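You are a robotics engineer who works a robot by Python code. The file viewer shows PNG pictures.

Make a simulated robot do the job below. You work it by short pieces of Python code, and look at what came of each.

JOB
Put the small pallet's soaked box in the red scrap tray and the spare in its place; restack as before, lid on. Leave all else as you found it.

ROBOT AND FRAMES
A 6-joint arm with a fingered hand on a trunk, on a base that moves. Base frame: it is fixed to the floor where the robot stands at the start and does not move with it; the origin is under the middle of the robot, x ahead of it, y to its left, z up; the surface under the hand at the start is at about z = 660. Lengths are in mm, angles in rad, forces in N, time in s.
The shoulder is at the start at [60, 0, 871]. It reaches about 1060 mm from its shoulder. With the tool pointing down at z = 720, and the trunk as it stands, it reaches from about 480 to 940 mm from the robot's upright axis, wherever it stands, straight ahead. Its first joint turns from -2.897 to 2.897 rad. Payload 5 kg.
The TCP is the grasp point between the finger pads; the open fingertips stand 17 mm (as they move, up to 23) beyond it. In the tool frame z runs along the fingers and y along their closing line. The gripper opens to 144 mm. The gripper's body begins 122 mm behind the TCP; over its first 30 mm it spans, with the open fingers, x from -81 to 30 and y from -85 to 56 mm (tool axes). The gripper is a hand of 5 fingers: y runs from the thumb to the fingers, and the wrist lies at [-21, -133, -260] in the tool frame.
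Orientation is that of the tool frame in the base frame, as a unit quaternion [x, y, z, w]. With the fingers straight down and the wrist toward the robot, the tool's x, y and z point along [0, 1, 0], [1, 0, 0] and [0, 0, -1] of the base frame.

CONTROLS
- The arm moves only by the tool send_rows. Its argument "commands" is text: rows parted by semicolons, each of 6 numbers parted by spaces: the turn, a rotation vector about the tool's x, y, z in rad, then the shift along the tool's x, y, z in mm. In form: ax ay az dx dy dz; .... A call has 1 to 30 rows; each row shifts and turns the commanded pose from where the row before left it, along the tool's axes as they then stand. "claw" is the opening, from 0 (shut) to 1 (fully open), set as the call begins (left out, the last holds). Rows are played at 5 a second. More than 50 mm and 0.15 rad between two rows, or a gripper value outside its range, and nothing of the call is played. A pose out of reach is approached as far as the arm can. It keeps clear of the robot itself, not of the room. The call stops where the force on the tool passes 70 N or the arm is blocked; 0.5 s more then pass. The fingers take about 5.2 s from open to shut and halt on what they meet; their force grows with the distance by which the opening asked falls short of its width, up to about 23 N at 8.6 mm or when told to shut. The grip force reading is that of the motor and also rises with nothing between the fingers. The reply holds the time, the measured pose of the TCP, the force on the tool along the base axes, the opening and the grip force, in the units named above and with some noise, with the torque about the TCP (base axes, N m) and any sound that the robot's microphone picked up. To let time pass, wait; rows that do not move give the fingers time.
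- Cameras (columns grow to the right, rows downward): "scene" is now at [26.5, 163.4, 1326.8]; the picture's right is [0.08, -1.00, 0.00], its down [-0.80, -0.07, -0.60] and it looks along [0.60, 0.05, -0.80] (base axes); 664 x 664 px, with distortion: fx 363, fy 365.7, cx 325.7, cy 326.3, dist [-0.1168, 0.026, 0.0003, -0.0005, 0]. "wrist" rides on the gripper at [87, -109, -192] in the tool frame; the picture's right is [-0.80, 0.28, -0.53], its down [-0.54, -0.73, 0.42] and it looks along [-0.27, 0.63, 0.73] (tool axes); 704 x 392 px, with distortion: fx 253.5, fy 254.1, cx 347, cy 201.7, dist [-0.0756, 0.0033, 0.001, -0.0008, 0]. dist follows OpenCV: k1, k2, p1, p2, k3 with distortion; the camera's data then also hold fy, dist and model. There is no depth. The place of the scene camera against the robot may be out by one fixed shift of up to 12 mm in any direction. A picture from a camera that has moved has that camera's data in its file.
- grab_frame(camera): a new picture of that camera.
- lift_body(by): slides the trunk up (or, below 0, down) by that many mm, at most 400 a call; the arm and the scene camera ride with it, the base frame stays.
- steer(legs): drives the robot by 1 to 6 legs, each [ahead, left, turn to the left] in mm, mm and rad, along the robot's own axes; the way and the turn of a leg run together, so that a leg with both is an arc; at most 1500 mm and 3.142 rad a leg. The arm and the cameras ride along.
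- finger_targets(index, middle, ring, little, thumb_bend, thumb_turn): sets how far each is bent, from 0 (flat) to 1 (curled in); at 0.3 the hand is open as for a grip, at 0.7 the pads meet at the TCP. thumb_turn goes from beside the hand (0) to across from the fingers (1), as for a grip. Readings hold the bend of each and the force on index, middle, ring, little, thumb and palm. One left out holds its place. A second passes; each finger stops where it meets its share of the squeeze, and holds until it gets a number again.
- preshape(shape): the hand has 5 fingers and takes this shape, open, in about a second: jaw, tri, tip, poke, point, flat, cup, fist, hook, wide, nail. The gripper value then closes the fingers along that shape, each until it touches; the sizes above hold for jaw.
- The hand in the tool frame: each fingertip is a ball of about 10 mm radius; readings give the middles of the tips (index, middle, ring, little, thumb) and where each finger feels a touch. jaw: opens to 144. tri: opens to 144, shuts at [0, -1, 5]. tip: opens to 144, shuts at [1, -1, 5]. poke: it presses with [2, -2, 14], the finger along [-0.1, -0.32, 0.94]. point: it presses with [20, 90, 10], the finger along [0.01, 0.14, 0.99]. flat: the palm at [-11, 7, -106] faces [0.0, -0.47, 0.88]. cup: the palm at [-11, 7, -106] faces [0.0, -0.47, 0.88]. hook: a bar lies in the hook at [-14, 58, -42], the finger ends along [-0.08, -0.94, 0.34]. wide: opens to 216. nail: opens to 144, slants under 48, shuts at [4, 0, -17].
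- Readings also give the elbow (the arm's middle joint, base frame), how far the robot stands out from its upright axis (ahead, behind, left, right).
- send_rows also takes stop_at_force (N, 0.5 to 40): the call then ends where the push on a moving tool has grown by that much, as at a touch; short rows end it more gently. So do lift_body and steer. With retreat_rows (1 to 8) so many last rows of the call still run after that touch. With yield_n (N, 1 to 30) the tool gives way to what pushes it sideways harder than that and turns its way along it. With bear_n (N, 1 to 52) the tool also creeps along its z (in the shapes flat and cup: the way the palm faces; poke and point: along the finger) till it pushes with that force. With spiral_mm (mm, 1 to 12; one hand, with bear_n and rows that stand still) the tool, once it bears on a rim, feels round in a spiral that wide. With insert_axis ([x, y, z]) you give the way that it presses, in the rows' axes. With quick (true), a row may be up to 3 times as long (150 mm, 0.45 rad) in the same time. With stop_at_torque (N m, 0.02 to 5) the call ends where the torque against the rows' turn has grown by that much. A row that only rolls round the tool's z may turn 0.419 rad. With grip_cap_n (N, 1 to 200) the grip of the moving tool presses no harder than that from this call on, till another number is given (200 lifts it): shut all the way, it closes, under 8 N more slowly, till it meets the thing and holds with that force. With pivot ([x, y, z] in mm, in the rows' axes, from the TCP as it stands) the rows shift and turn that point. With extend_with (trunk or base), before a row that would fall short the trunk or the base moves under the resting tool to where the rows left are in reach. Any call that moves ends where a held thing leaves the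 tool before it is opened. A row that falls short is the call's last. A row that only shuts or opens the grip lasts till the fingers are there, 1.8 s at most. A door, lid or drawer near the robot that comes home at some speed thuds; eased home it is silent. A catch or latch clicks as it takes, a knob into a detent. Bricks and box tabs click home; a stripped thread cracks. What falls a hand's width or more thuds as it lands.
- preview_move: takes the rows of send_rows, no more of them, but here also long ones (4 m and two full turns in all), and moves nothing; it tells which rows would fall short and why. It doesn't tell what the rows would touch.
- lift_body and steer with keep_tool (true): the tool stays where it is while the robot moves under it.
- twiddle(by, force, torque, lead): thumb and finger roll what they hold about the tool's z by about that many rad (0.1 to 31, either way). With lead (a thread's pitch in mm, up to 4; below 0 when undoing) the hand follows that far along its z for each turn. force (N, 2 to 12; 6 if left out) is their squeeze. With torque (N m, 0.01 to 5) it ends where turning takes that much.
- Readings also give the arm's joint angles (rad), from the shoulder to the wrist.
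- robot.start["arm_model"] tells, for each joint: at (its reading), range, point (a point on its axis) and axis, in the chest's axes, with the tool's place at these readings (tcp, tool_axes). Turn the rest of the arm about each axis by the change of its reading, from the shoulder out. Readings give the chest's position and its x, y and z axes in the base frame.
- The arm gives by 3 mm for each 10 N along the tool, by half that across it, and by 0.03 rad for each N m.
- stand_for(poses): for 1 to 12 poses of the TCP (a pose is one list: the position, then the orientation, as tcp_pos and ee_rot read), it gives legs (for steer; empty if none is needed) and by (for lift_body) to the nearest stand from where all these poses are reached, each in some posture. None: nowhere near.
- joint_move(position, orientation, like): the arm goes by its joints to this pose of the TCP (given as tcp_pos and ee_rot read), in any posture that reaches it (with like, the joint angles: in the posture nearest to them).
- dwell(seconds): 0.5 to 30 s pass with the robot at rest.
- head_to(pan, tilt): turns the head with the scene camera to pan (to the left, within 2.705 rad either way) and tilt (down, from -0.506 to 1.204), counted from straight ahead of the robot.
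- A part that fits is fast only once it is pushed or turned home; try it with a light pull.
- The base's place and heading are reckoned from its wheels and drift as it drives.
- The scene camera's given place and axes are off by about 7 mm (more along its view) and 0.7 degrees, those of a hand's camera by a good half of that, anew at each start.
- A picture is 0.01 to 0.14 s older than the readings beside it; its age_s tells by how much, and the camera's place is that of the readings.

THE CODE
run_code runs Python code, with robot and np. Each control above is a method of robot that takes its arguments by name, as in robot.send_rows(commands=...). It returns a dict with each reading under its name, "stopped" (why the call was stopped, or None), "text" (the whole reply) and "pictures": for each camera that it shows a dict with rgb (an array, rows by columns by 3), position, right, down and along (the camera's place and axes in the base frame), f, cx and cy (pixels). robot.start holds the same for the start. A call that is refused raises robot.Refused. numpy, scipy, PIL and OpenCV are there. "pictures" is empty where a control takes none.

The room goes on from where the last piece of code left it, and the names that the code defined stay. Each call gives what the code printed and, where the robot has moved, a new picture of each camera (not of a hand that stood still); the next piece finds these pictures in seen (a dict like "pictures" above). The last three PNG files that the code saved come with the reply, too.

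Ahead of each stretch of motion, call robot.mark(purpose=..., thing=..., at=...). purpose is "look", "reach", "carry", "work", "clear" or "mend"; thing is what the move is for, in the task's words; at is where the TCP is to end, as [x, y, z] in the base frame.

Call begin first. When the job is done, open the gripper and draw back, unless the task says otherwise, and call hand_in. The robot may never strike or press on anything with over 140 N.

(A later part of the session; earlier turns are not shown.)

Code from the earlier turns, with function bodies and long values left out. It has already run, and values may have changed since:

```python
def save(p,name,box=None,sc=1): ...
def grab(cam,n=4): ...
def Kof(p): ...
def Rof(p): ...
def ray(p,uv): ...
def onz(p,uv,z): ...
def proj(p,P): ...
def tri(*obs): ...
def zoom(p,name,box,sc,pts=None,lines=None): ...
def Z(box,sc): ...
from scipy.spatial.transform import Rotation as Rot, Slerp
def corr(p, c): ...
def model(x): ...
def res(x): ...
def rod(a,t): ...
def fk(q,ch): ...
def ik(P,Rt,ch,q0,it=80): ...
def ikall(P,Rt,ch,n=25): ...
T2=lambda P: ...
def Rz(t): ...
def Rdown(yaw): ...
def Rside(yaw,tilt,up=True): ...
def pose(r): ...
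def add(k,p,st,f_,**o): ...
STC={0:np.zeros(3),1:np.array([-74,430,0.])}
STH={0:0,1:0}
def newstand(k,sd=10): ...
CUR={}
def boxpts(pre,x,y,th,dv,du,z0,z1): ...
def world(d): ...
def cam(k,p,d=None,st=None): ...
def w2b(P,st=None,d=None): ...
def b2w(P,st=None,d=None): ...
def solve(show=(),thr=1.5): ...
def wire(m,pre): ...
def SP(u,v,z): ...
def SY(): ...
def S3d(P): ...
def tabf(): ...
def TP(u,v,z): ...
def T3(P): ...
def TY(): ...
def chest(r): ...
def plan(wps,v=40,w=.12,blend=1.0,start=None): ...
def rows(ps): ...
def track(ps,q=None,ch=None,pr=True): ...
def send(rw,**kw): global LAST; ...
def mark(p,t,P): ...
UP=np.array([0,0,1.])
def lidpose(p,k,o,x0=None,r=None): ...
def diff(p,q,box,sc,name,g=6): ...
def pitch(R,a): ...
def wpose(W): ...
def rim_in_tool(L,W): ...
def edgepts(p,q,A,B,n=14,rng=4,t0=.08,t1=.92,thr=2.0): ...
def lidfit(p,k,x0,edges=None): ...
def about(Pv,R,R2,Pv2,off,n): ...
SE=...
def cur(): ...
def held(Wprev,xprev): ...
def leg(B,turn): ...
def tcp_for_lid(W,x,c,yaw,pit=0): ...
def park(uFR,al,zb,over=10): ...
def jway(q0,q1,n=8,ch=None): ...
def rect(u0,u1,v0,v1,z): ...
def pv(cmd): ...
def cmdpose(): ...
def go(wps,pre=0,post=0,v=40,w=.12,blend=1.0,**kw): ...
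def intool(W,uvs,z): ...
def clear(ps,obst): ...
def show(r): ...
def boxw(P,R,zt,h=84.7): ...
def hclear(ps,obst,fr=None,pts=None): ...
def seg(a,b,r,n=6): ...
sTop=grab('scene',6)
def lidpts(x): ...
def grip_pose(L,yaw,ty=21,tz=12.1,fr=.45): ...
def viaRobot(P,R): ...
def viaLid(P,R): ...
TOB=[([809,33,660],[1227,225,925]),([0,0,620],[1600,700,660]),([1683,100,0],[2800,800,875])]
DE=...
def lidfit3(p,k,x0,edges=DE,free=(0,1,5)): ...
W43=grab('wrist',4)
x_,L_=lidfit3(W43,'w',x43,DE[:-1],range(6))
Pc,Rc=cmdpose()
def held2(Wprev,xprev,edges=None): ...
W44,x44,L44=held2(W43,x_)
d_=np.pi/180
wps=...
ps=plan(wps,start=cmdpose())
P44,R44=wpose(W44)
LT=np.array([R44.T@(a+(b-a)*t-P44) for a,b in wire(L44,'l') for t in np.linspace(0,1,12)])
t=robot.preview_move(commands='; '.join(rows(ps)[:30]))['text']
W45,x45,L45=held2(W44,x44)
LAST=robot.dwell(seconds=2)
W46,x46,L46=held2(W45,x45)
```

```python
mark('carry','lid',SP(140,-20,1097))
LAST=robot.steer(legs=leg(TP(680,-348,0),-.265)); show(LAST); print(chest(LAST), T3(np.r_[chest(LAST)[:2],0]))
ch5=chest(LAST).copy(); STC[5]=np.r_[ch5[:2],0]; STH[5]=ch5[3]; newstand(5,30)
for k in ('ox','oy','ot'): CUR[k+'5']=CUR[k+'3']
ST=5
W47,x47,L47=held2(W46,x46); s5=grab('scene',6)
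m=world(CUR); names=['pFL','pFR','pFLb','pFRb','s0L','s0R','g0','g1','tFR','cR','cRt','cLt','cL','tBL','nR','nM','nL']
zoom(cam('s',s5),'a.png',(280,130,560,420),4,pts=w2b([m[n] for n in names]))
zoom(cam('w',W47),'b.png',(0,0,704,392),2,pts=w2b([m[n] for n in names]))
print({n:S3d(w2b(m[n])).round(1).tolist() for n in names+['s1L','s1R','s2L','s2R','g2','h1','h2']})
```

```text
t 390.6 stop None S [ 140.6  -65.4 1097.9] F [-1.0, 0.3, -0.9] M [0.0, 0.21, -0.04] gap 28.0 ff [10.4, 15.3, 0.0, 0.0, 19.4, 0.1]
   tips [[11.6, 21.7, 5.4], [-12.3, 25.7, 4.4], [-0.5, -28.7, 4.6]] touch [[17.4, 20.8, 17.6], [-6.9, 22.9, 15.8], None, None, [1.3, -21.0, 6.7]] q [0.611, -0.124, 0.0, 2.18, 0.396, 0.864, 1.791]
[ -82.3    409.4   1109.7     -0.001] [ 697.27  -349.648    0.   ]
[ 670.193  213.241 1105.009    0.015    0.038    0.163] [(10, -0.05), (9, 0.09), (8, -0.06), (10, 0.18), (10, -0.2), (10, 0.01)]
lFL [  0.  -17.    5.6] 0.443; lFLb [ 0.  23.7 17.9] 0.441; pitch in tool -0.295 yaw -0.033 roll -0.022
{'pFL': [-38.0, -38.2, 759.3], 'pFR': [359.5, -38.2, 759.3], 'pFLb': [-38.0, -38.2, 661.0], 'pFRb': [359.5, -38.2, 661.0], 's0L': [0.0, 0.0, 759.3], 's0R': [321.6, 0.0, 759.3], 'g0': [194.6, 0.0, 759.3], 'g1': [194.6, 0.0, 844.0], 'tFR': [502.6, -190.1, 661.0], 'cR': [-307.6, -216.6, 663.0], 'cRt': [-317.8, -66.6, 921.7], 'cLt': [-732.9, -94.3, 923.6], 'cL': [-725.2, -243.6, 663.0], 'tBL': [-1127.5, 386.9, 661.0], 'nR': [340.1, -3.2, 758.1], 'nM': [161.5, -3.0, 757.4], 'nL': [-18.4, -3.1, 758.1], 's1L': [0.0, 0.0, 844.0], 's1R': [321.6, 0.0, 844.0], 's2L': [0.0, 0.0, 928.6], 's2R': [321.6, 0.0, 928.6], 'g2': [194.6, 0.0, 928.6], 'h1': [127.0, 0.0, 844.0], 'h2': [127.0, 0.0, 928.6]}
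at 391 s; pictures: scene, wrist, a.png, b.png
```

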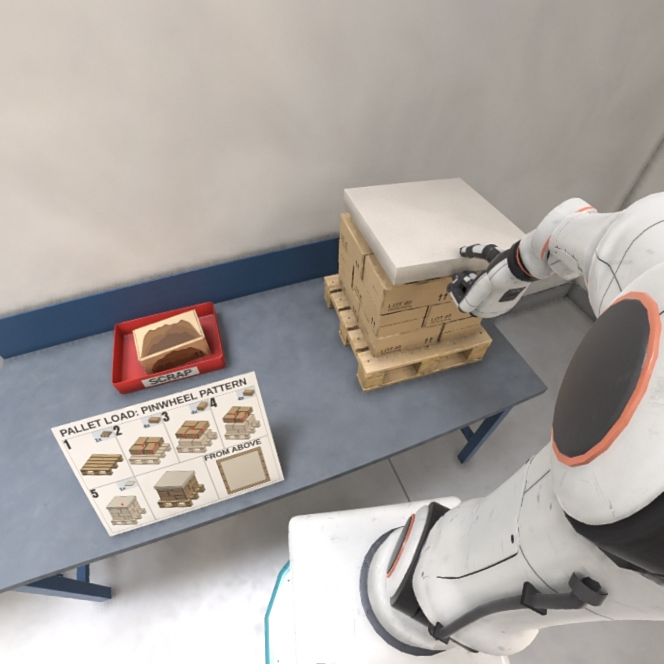

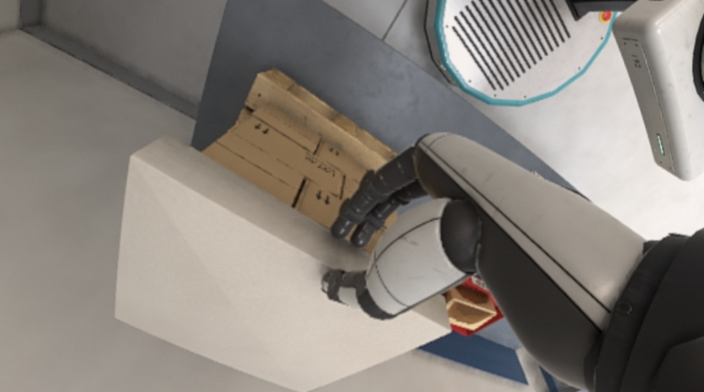

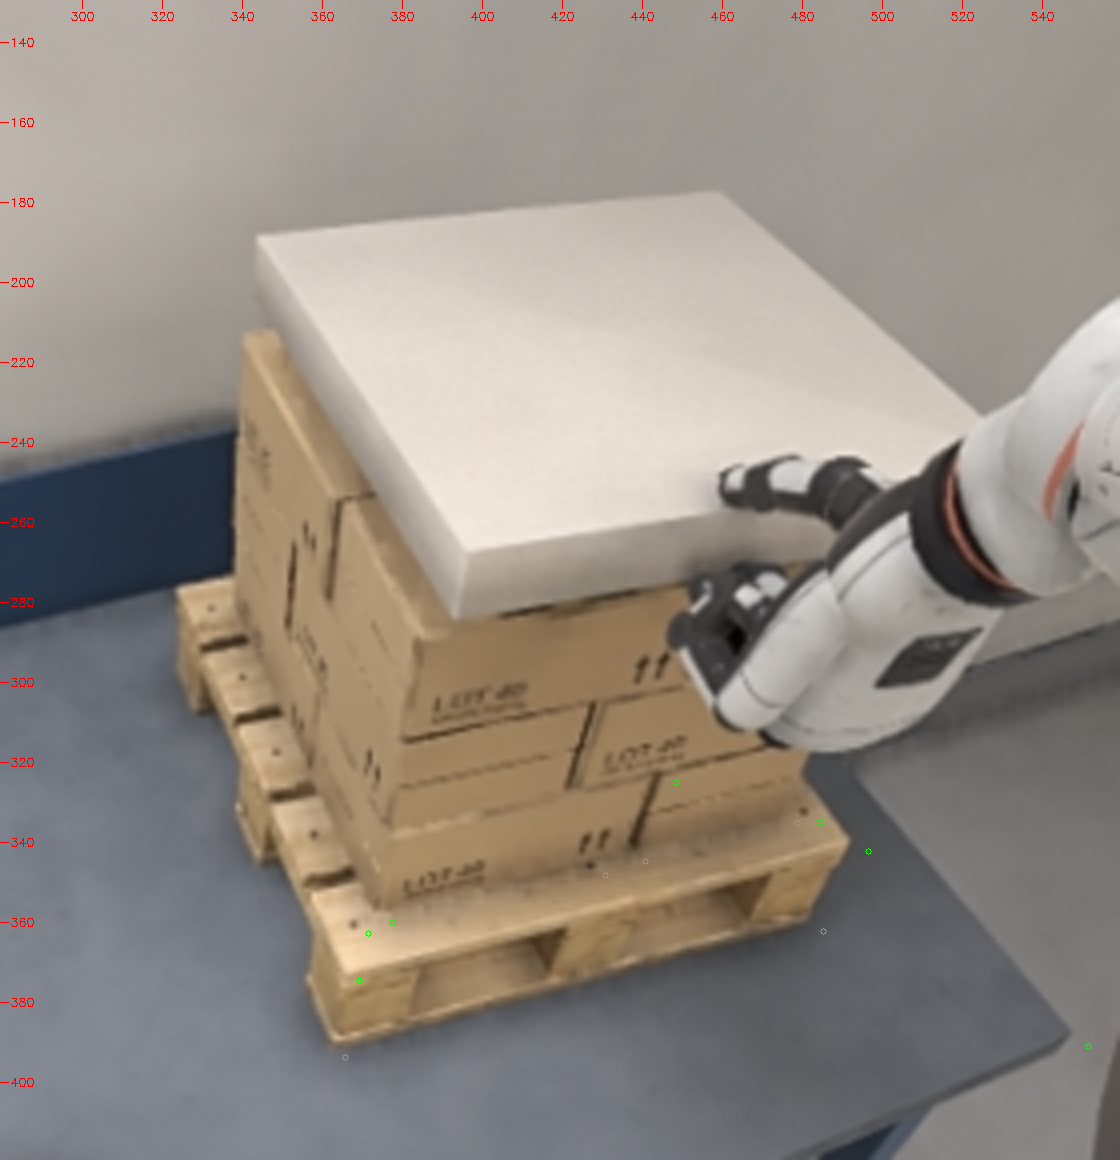

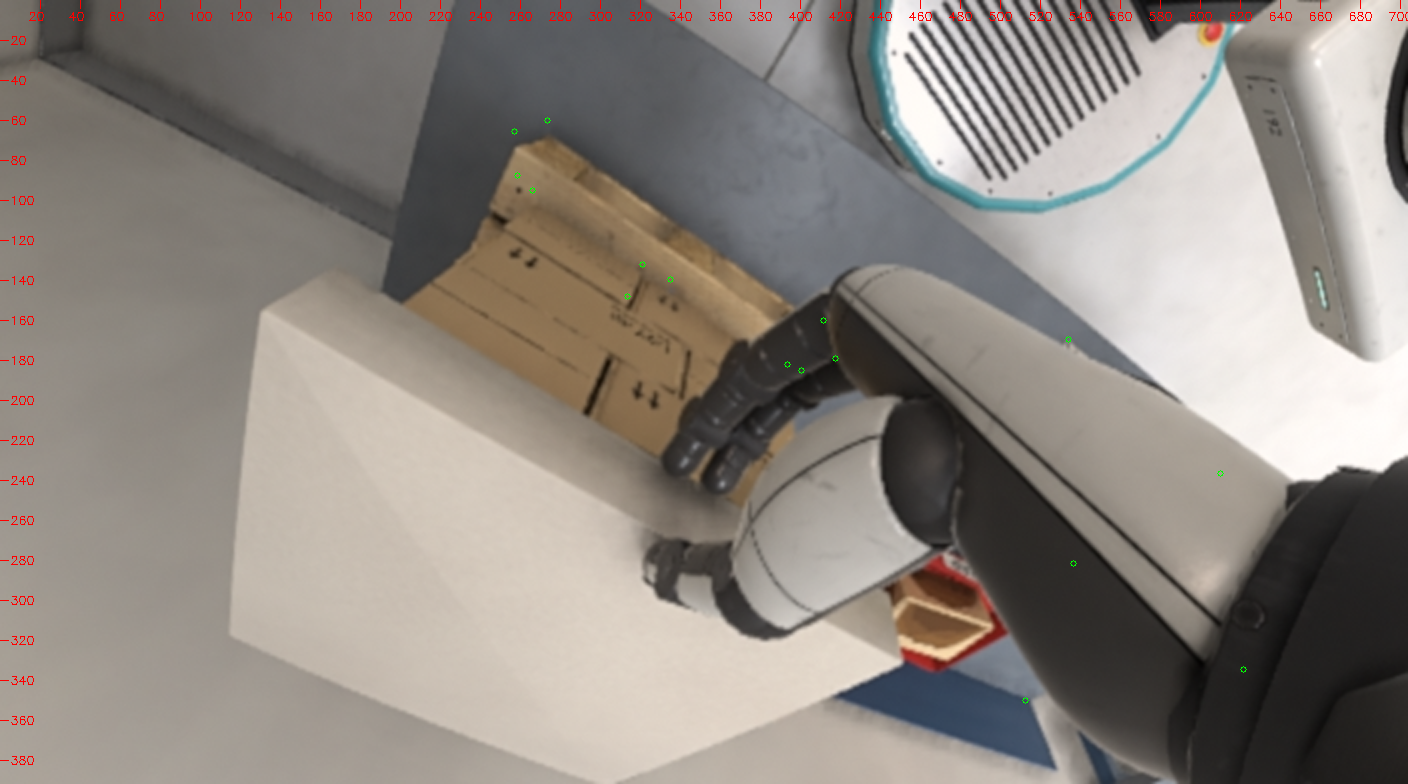

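```python
zoom(s5,'a.png',(340,270,560,410),6)
zoom(s5,'b.png',(30,350,310,550),4)
zoom(W47,'c.png',(180,50,420,260),5)
```

```text
at 391 s; pictures: a.png, b.png, c.png
```

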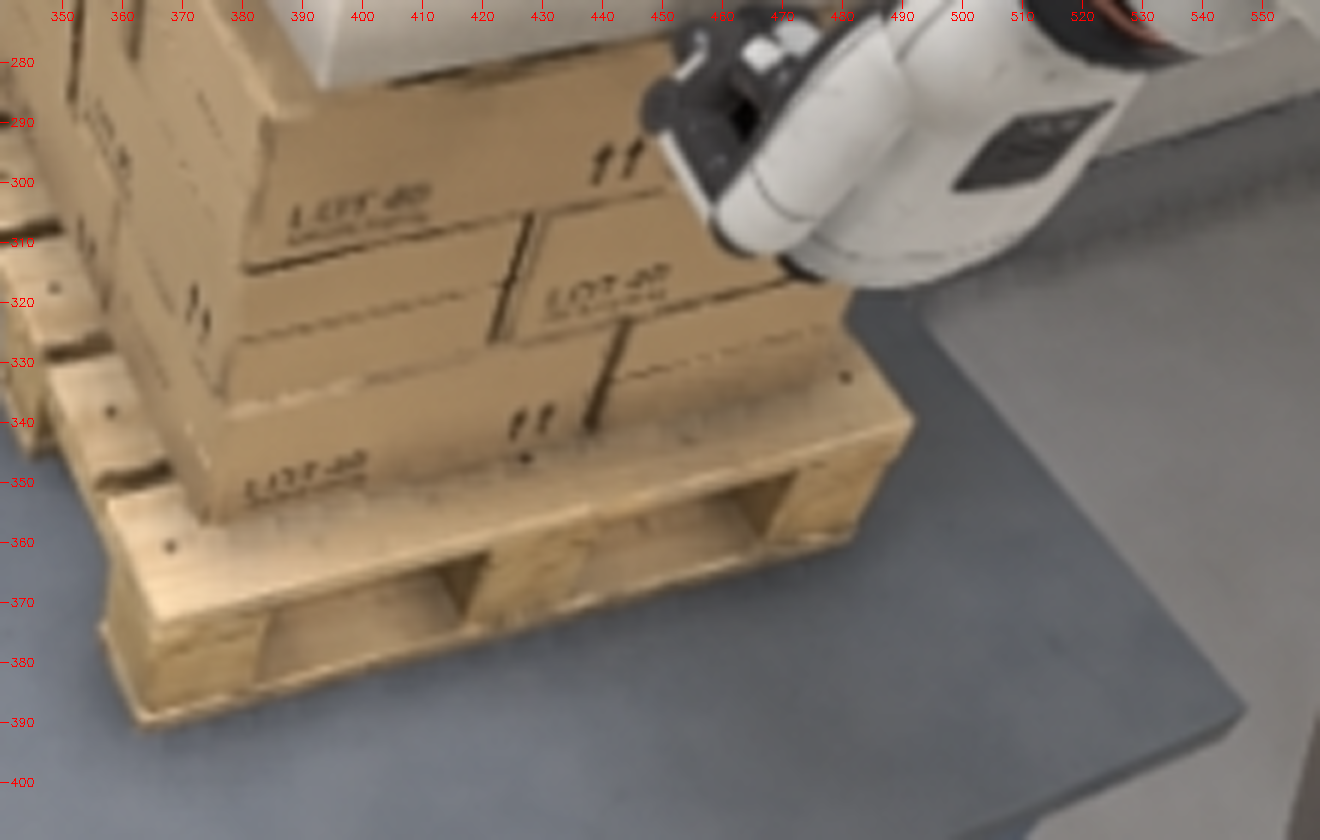

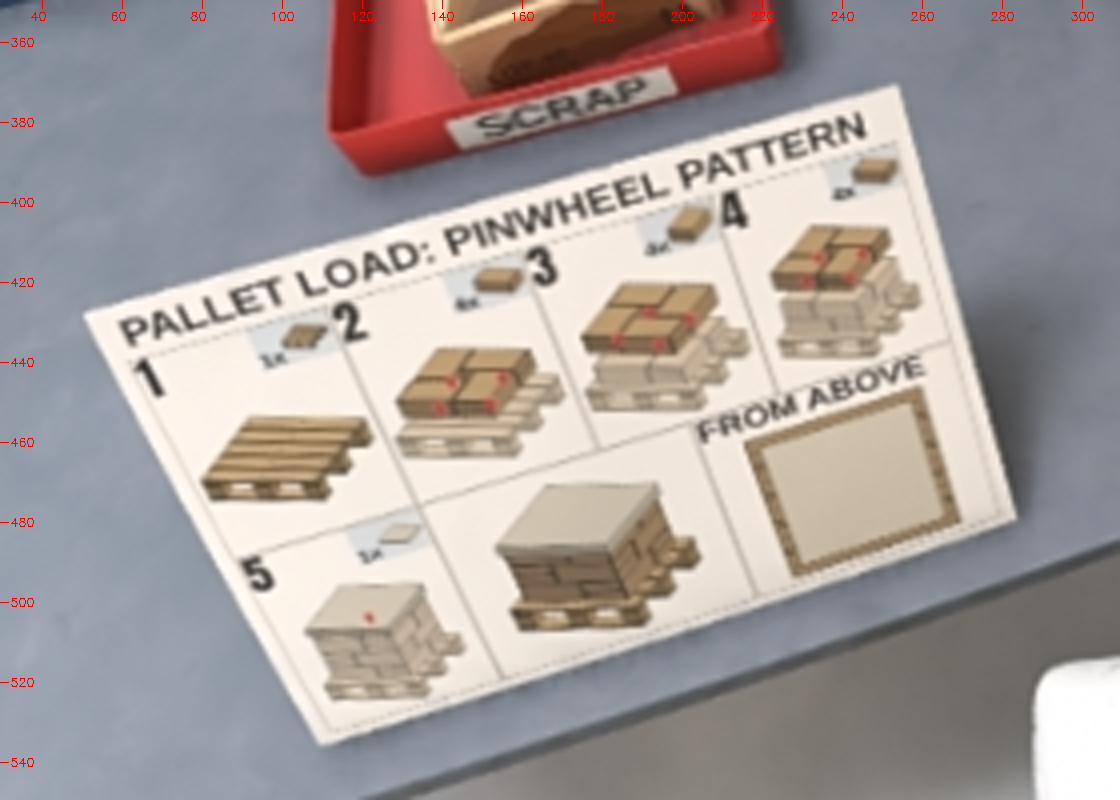

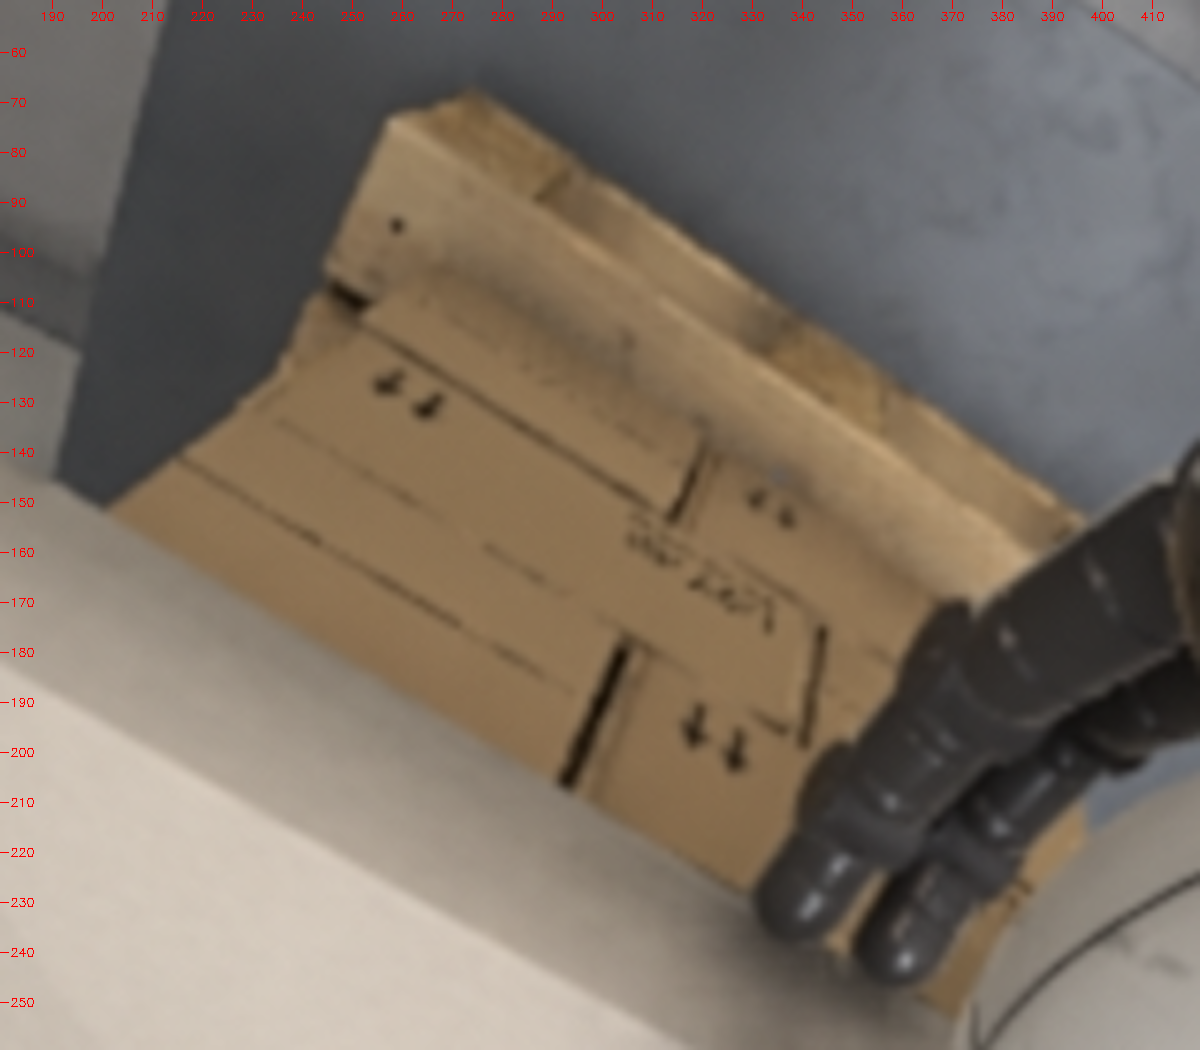

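```python
add('s',s5,5,Z((340,270,560,410),6),nL=(170,545),nM=(525,458),nR=(846,376),pFL=(161,616),pFR=(915,419),pFLb=(141,727),g0=(589,433),g1=(628,320),tFR=(1247,706))
add('s',s5,5,Z((30,350,310,550),4),cLt=(82,313),cRt=(898,84),cR=(1017,518),cL=(320,746))
add('w',W47,5,Z((180,50,420,260),5),nR=(397,225),pFR=(391,117),pFRb=(476,88),g1=(672,520),g0=(703,445))
solve(show=('ox5','oy5','ot5','ox3','oy3','ot3','x','y','th','lw','lh'),thr=1.2)
Lb=rect(-4,320,-3,319,1014.3)+rect(-3,320,-3,319,930)+[(SP(192,-3,930),SP(192,-3,1014))]
zoom(cam('s',s5),'a.png',(320,160,540,400),5,lines=Lb+wire(L47,'l'))
zoom(cam('w',W47),'b.png',(100,50,470,392),3,lines=Lb+wire(L47,'l'))
print({n:S3d(v).round(1).tolist() for n,v in L47.items()},x47[5]-SY())
xs_,Ls_=lidfit3(s5,'s',x47,SE,range(6)); print({n:S3d(v).round(1).tolist() for n,v in Ls_.items()})
```

```text
Traceback (most recent call last):
  File "code121", line 4, in <module>
    solve(show=('ox5','oy5','ot5','ox3','oy3','ot3','x','y','th','lw','lh'),thr=1.2)
    ~~~~~^^^^^^^^^^^^^^^^^^^^^^^^^^^^^^^^^^^^^^^^^^^^^^^^^^^^^^^^^^^^^^^^^^^^^^^^^^^
  File "code10", line 74, in solve
    f=least_squares(rs,[CUR.get(k,PAR[k][0]) for k in ks],x_scale='jac',loss='soft_l1',max_nfev=40)
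  File "code10", line 65, in rs
    d=dict(zip(ks,x)); m=world(d); r=[]
                         ~~~~~^^^
  File "code10", line 44, in world
    m=model([d[n] for n in names])
             ~^^^
KeyError: 'pFL'
at 391 s; pictures: none, as the robot has not moved
```

```python
names=['x','y','th','L','Wd','H','g','ph','pw','pv','lw','lh','lu','lv','tz']
solve(show=('ox5','oy5','ot5','ox3','oy3','ot3','x','y','th','lw','lh'),thr=1.2)
Lb=rect(-4,320,-3,319,1014.3)+rect(-3,320,-3,319,930)+[(SP(192,-3,930),SP(192,-3,1014))]
x47,L47=lidfit3(W47,'w',x47,DE[:-1],range(6))
zoom(cam('s',s5),'a.png',(320,160,540,400),5,lines=Lb+wire(L47,'l'))
zoom(cam('w',W47),'b.png',(100,50,470,392),3,lines=Lb+wire(L47,'l'))
print({n:S3d(v).round(1).tolist() for n,v in L47.items()},x47[5]-SY())
xs_,Ls_=lidfit3(s5,'s',x47,SE,range(6)); print({n:S3d(v).round(1).tolist() for n,v in Ls_.items()})
ST=3; zoom(cam('s',sTop),'c.png',(340,185,540,400),5,lines=rect(-4,320,-3,319,1014.3)+rect(-3,320,-3,319,930)); ST=5
```

```text
0 s rms 0.59 {'s1R': [0.4, -1.2], 's2R': [1.2, -1.8]}
1 s rms 0.58 {'pFRb': [-1.4, 0.2], 's0L': [-0.2, 1.5], 's1L': [0.4, -1.2], 'g1': [1.4, -0.1], 'tFL': [-1.3, -0.8]}
2 w rms 0.95 {'pFRb': [-1.6, 0.1], 'g0': [0.7, 2.8], 'g1': [-1.1, -1.8]}
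3 s rms 0.71 {'pFLb': [0.1, 1.5], 's0L': [1.7, 1.5], 'bFLb': [1.6, 1.5]}
4 s rms 0.44 {}
5 w rms 0.48 {}
6 w rms 0.39 {}
7 w rms 0.55 {'lFL': [-1.9, 0.4]}
8 s rms 0.43 {}
9 s rms 0.61 {'tFL': [1.5, -0.2]}
10 s rms 0.19 {}
11 w rms 0.48 {}
12 s rms 0.58 {'cLt': [-1.5, 1.1]}
13 w rms 0.68 {'pFLb': [0.0, -1.3], 'bFR': [-2.3, 0.1]}
14 s rms 0.29 {}
15 s rms 0.47 {'cLt': [1.3, 0.1]}
16 w rms 0.59 {}
 hand w [-2.   0.2] hand w [-0.8 -0.3] hand w [ 0.  -0.7] hand w [-0.1  1.4] hand s [-0.3  0.9] hand s [-0.5 -0.5] hand w [ 1.3 -1.3] hand w [ 2.  -0.5] hand w [ 2.1 -1.5] hand s [1.2 0.9]
ox5 13.94±0.85; oy5 2.879±1.2; ot5 0.02349±0.0015; ox3 6.828±0.79; oy3 0.3867±1.3; ot3 0.01305±0.0018; x 505.9±1; y 334.6±0.91; th 0.1556±0.0021; lw 339.6±0.66; lh 42.53±0.37
[ 670.178  213.192 1105.189    0.015    0.038    0.163] [(10, -0.05), (9, 0.1), (8, -0.04), (10, 0.14), (10, -0.2), (10, 0.01)]
{'lFL': [-10.1, -45.0, 1114.2], 'lFLb': [-10.8, -46.5, 1071.7], 'lFR': [329.4, -50.7, 1109.0], 'lFRb': [328.7, -52.3, 1066.5], 'lBR': [335.0, 288.5, 1096.2], 'lBRb': [334.3, 286.9, 1053.7], 'lBL': [-4.5, 294.3, 1101.4], 'lBLb': [-5.2, 292.7, 1058.9]} -0.016483306809816356
[ 672.4    213.352 1104.698    0.007    0.034    0.158] [(10, -0.0), (10, -0.24), (10, -0.06), (10, 0.1), (10, 0.0), (10, 0.21)]
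{'lFL': [-10.6, -42.0, 1111.7], 'lFLb': [-11.0, -43.5, 1069.2], 'lFR': [328.8, -49.2, 1109.3], 'lFRb': [328.5, -50.7, 1066.8], 'lBR': [336.0, 290.0, 1097.7], 'lBRb': [335.6, 288.6, 1055.2], 'lBL': [-3.5, 297.2, 1100.1], 'lBLb': [-3.8, 295.8, 1057.6]}
at 391 s; pictures: a.png, b.png, c.png
```

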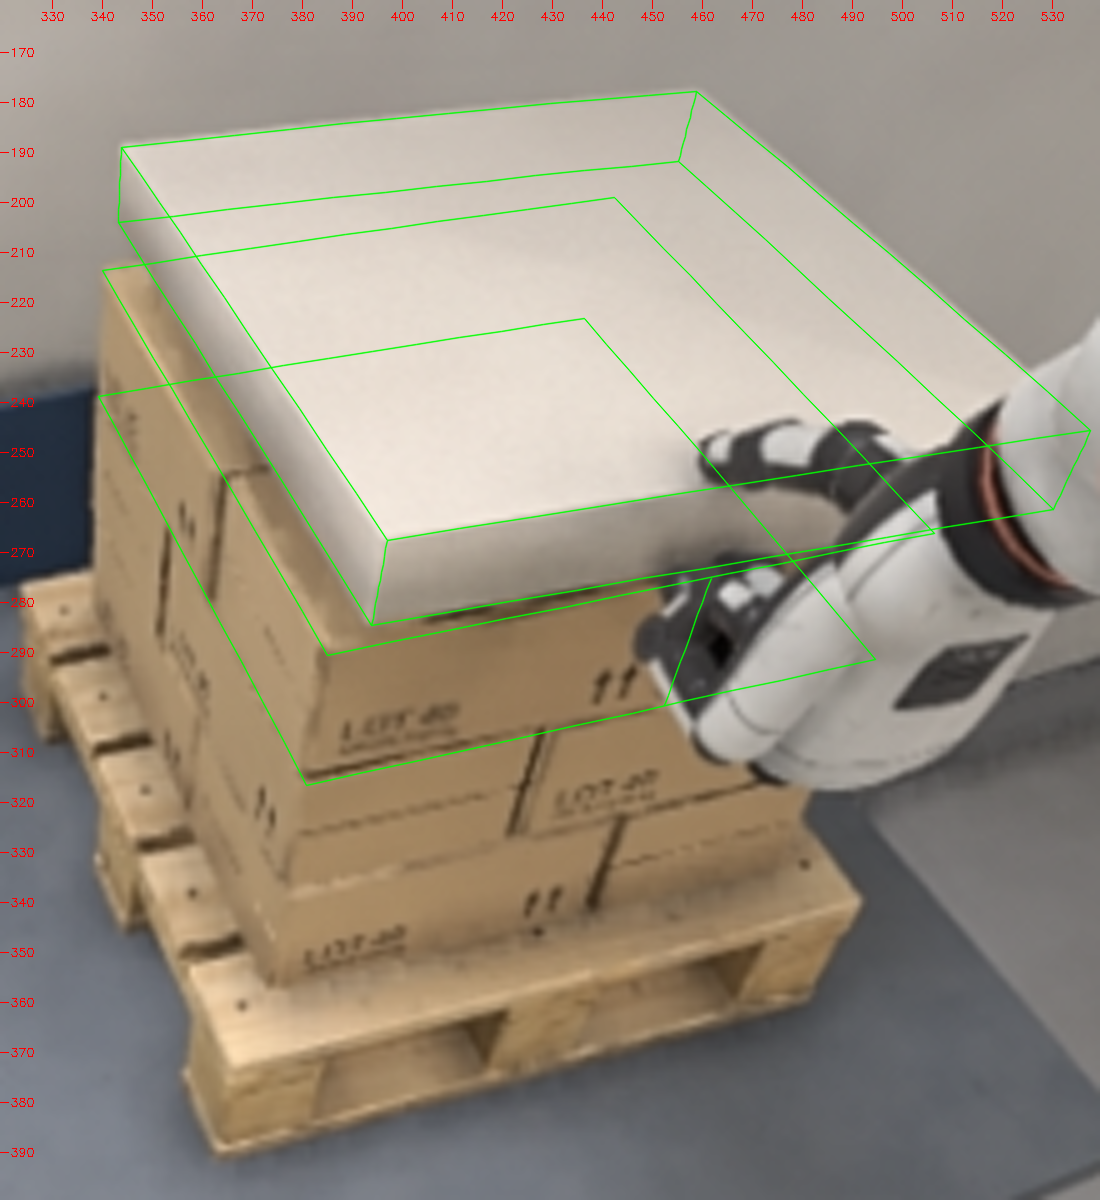

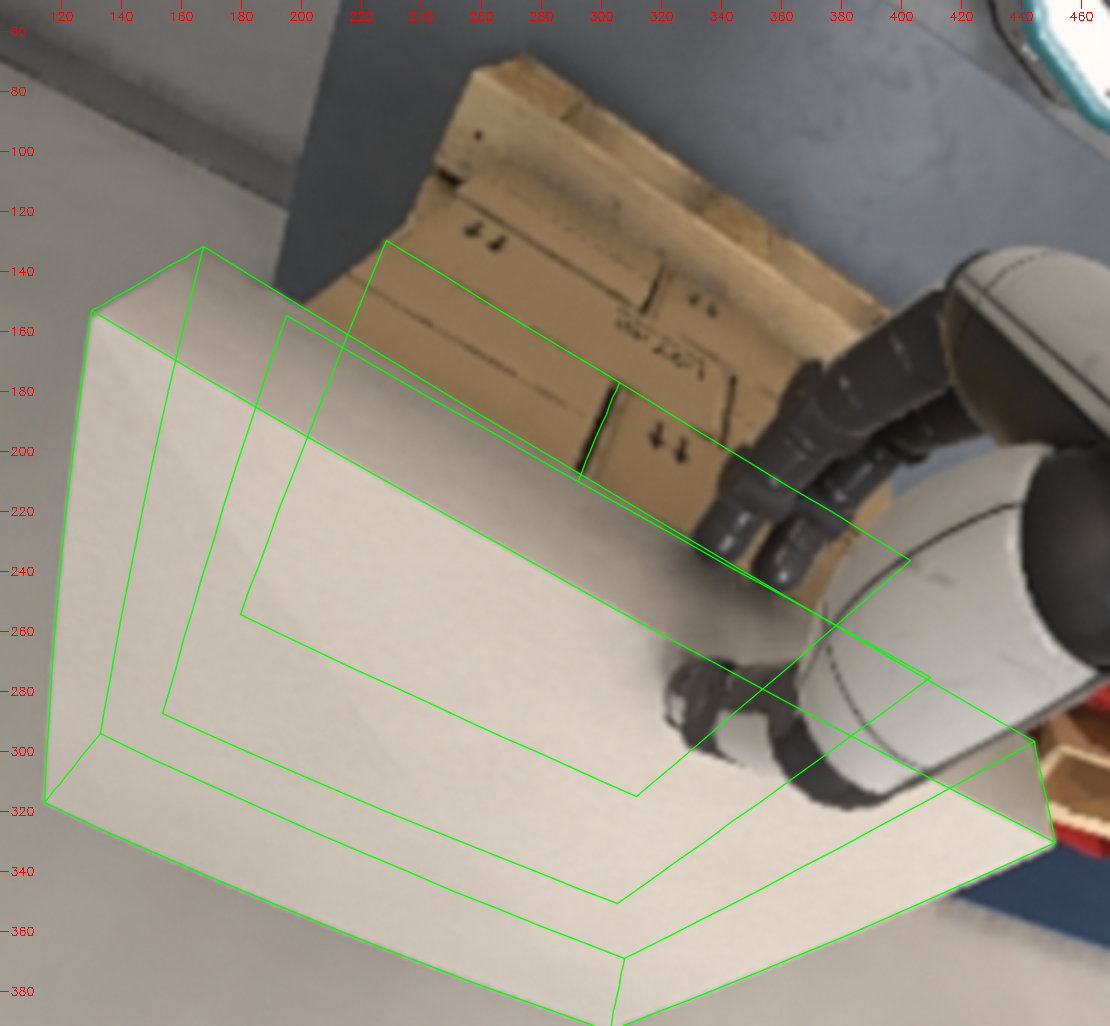

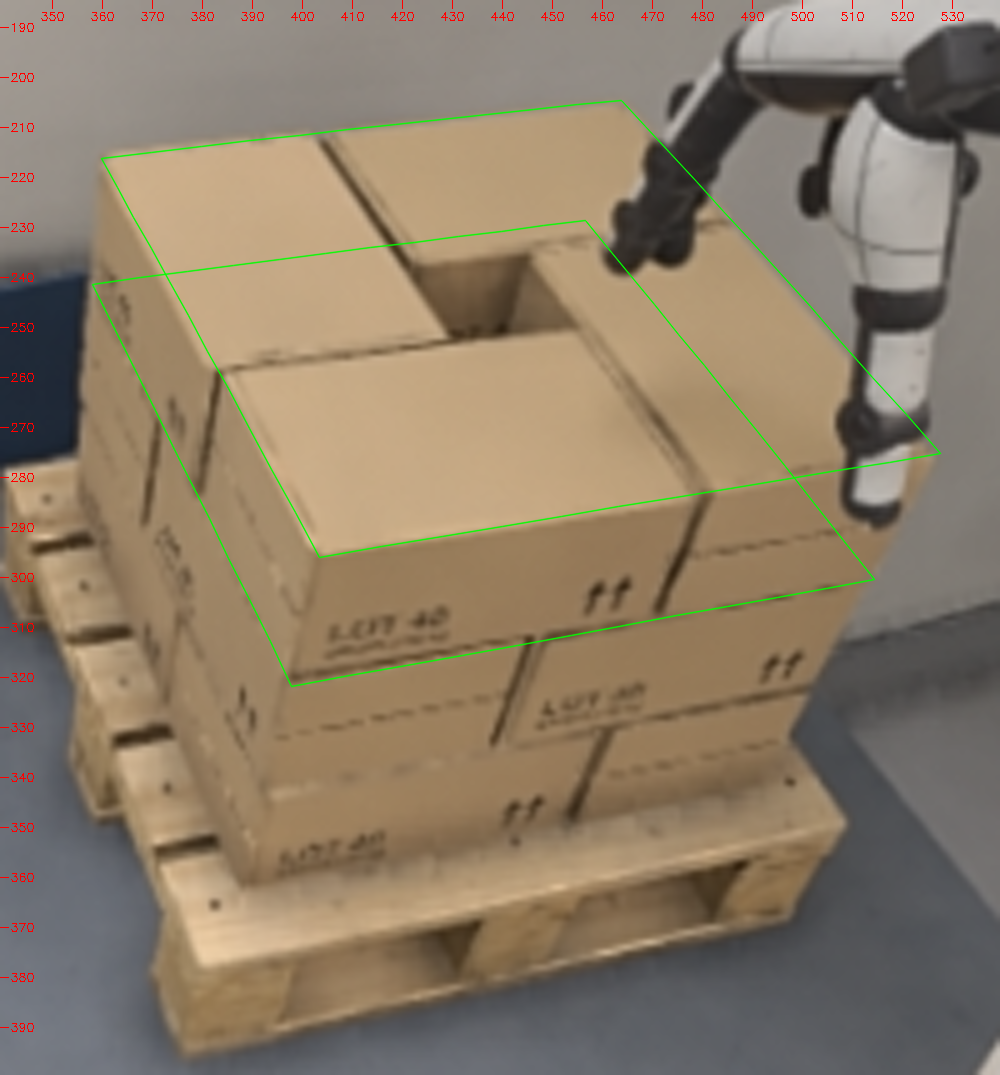

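```python
xa=x47.copy(); xa[3:]=[.011,.036,.161]
Pc,Rc=cmdpose(); Pt,Rt=wpose(W47); dP=Pc-Pt; dR=Rc@Rt.T; print(dP,Rot.from_matrix(dR).as_rotvec())
def tgt(W,x,u,v,z,yaw):
    P,R=tcp_for_lid(W,x,SP(u,v,z),yaw); return P+dP,dR@R
wps=[(*tgt(W47,xa,159,150,1088,SY()+.003),7),(*tgt(W47,xa,158.3,158.5,1065,SY()+.003),5)]
ps=plan(wps,start=(Pc,Rc),w=.012); Q=track(ps+[tgt(W47,xa,158.3,158.5,1015,SY()+.003)])
mark('carry','lid',tgt(W47,xa,158.3,158.5,1017,SY()+.003)[0])
r=go(wps,w=.012)
W48,x48,L48=held2(W47,x47); s6=grab('scene',6)
xs_,Ls_=lidfit3(s6,'s',x48,SE,range(6))
for L_ in (L48,Ls_): print({n:S3d(v).round(1).tolist() for n,v in L_.items() if n[-1]=='b'})
Lb=rect(-4,320,-3,319,1014.3)
zoom(cam('s',s6),'a.png',(320,170,540,330),6,lines=Lb); zoom(cam('s',s6),'b.png',(320,170,540,330),6)
zoom(cam('w',W48),'c.png',(110,70,400,290),4,lines=Lb+[(SP(192,-3,930),SP(192,-3,1014)),(SP(320,-3,930),SP(320,-3,1014)),(SP(320,-3,930),SP(0,-3,930))])
```

```text
[ 0.749 -0.689 -0.558] [ 0.001 -0.    -0.002]
14 rows; err 0.0 max step 0.19 min [ 0.56 -0.12  2.17  0.4   0.59  1.51] max [0.61 0.1  2.23 0.79 0.86 1.79] end [0.56 0.1  2.23 0.79 0.59 1.51]
t 393.7 stop None S [ 140.8  -21.8 1050.3] F [-0.2, 0.5, -0.6] M [-0.02, 0.17, -0.01] gap 28.0 ff [10.5, 15.2, 0.0, 0.0, 19.5, 0.0]
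   tips [[11.6, 21.7, 5.4], [-12.3, 25.7, 4.4], [-0.5, -28.7, 4.6]] touch [[17.6, 21.6, 16.8], [-6.3, 22.1, 16.6], None, None, [1.1, -19.8, 7.3]] q [0.562, 0.01, 0.0, 2.187, 0.599, 0.693, 1.677]
   true S [ 139.8  -20.6 1050.2] rot err [-0.001  0.003 -0.003]
[ 706.81   222.549 1063.967    0.005    0.005    0.179] [(10, -0.01), (9, 0.01), (8, -0.01), (10, 0.11), (9, -0.18), (10, 0.02)]
lFL [  0.  -17.1   5.6] 0.443; lFLb [ 0.  23.6 17.9] 0.441; pitch in tool -0.295 yaw -0.033 roll -0.022
[ 710.325  221.519 1061.496   -0.006   -0.003    0.176] [(10, 0.04), (10, -0.53), (10, -0.11), (10, 0.1), (10, 0.01), (10, 1.33)]
{'lFLb': [-10.2, -10.5, 1023.1], 'lFRb': [329.3, -10.5, 1021.5], 'lBRb': [329.3, 329.0, 1019.8], 'lBLb': [-10.2, 329.1, 1021.4]}
{'lFLb': [-8.6, -6.4, 1017.5], 'lFRb': [330.9, -7.4, 1019.6], 'lBRb': [331.9, 332.1, 1020.4], 'lBLb': [-7.6, 333.2, 1018.4]}
at 394 s; pictures: scene, wrist, a.png, b.png, c.png
```

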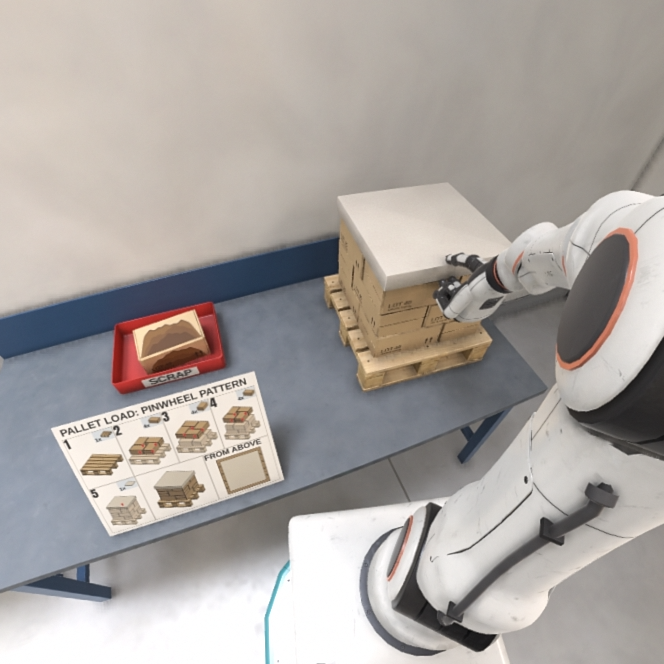

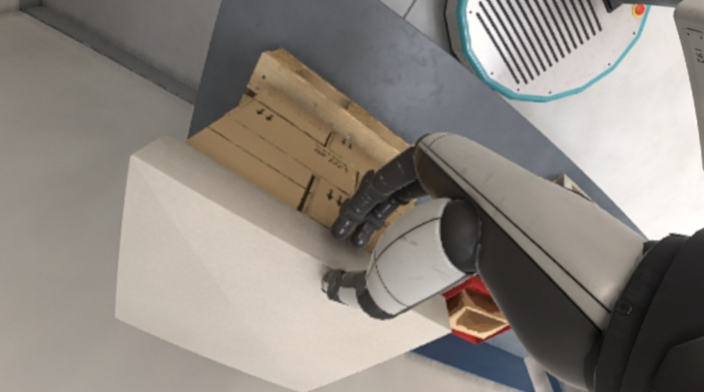

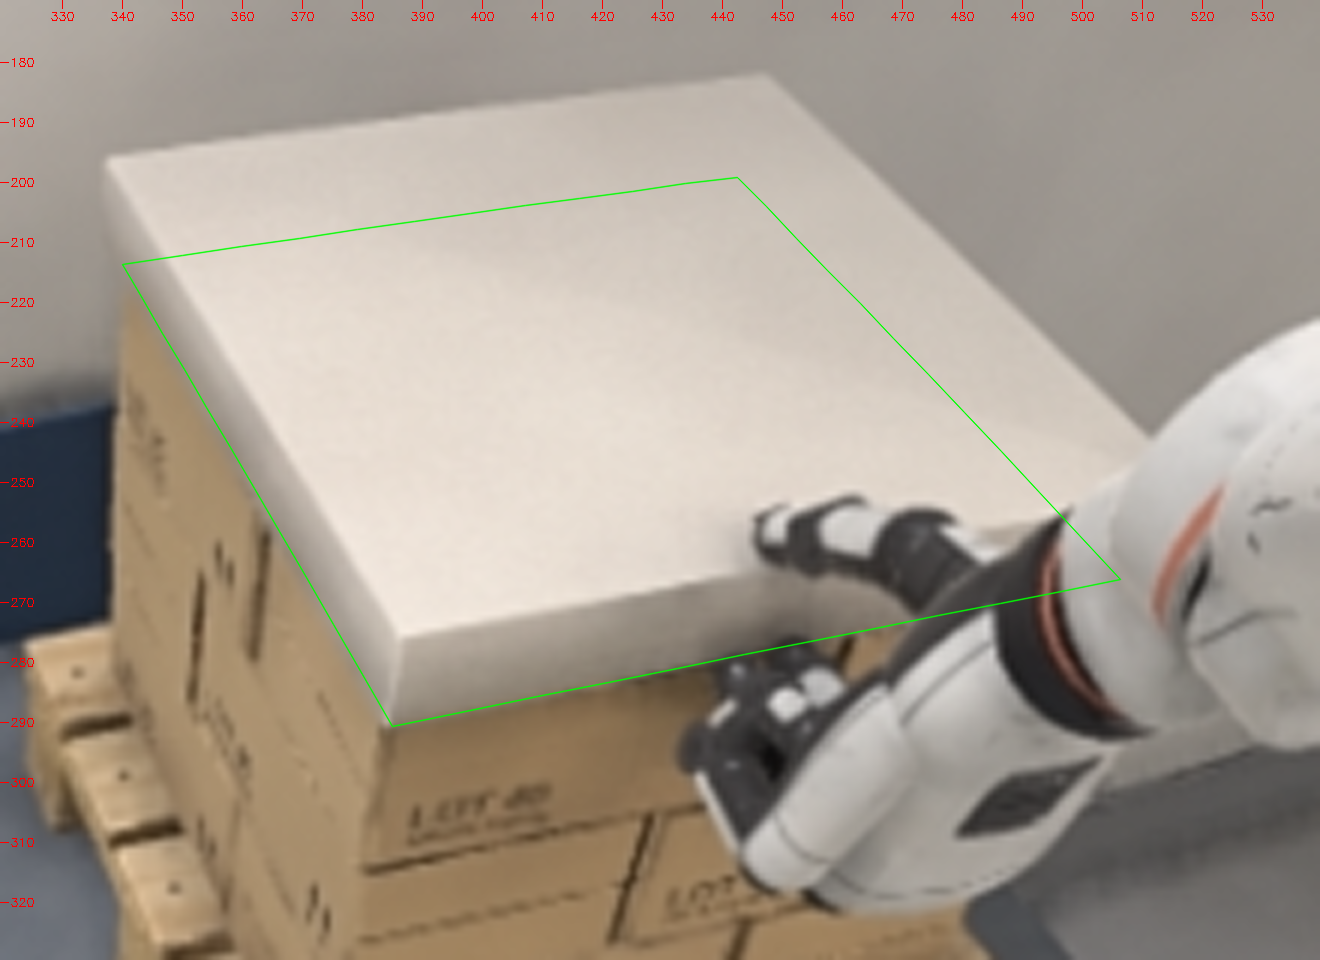

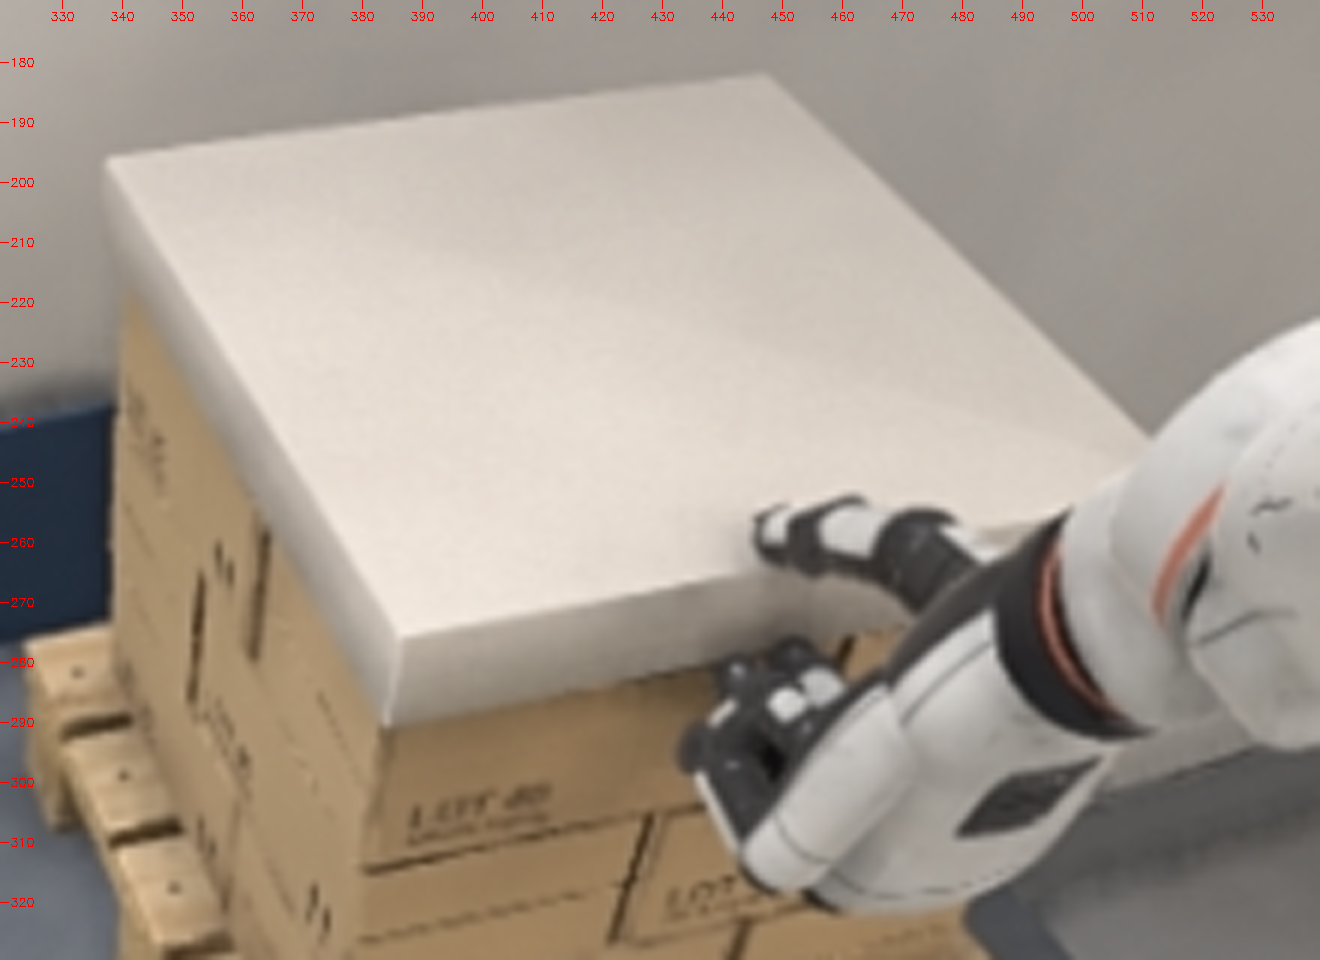

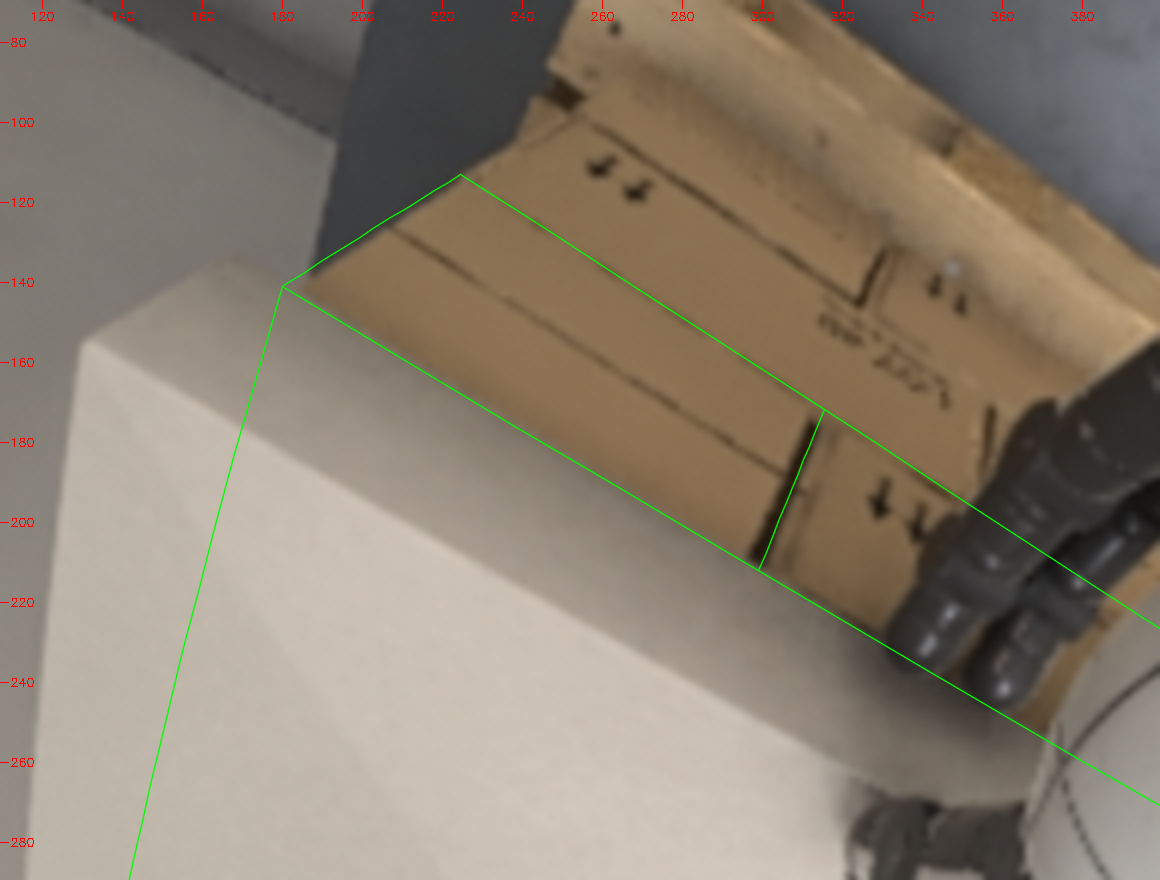

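```python
Pc,Rc=cmdpose(); su=Rz(SY())@np.array([0,-1.,0]); sv=Rz(SY())[:,0]
r=go([(Pc-1.3*su-0.3*sv-4*UP,Rc,2.5),(Pc-1.3*su-0.3*sv-18*UP,Rc,2.5)],blend=0,stop_at_force=2.5)
W49,x49,L49=held2(W48,x48)
print({n:S3d(v).round(1).tolist() for n,v in L49.items() if n[-1]=='b'})
```

```text
t 395.7 stop None S [ 137.3  -22.6 1032.1] F [0.1, 0.8, -0.5] M [0.0, 0.22, 0.0] gap 28.0 ff [10.6, 15.2, 0.0, 0.0, 19.6, 0.0]
   tips [[11.6, 21.7, 5.4], [-12.3, 25.7, 4.4], [-0.5, -28.7, 4.6]] touch [[17.7, 21.8, 16.5], [-7.0, 22.9, 15.9], None, None, [1.1, -21.2, 6.7]] q [0.559, 0.035, 0.0, 2.211, 0.661, 0.651, 1.63]
   true S [ 137.   -20.8 1032.8] rot err [-0.001  0.002 -0.001]
[ 706.076  225.585 1046.818    0.004    0.004    0.18 ] [(10, -0.05), (9, 0.0), (8, -0.09), (10, 0.11), (9, -0.2), (10, 0.01)]
lFL [  0.  -17.1   5.5] 0.443; lFLb [ 0.  23.6 17.9] 0.441; pitch in tool -0.295 yaw -0.033 roll -0.022
{'lFLb': [-13.1, -10.8, 1005.7], 'lFRb': [326.4, -10.4, 1004.2], 'lBRb': [326.0, 329.1, 1002.9], 'lBLb': [-13.5, 328.7, 1004.4]}
at 396 s; pictures: scene, wrist
```

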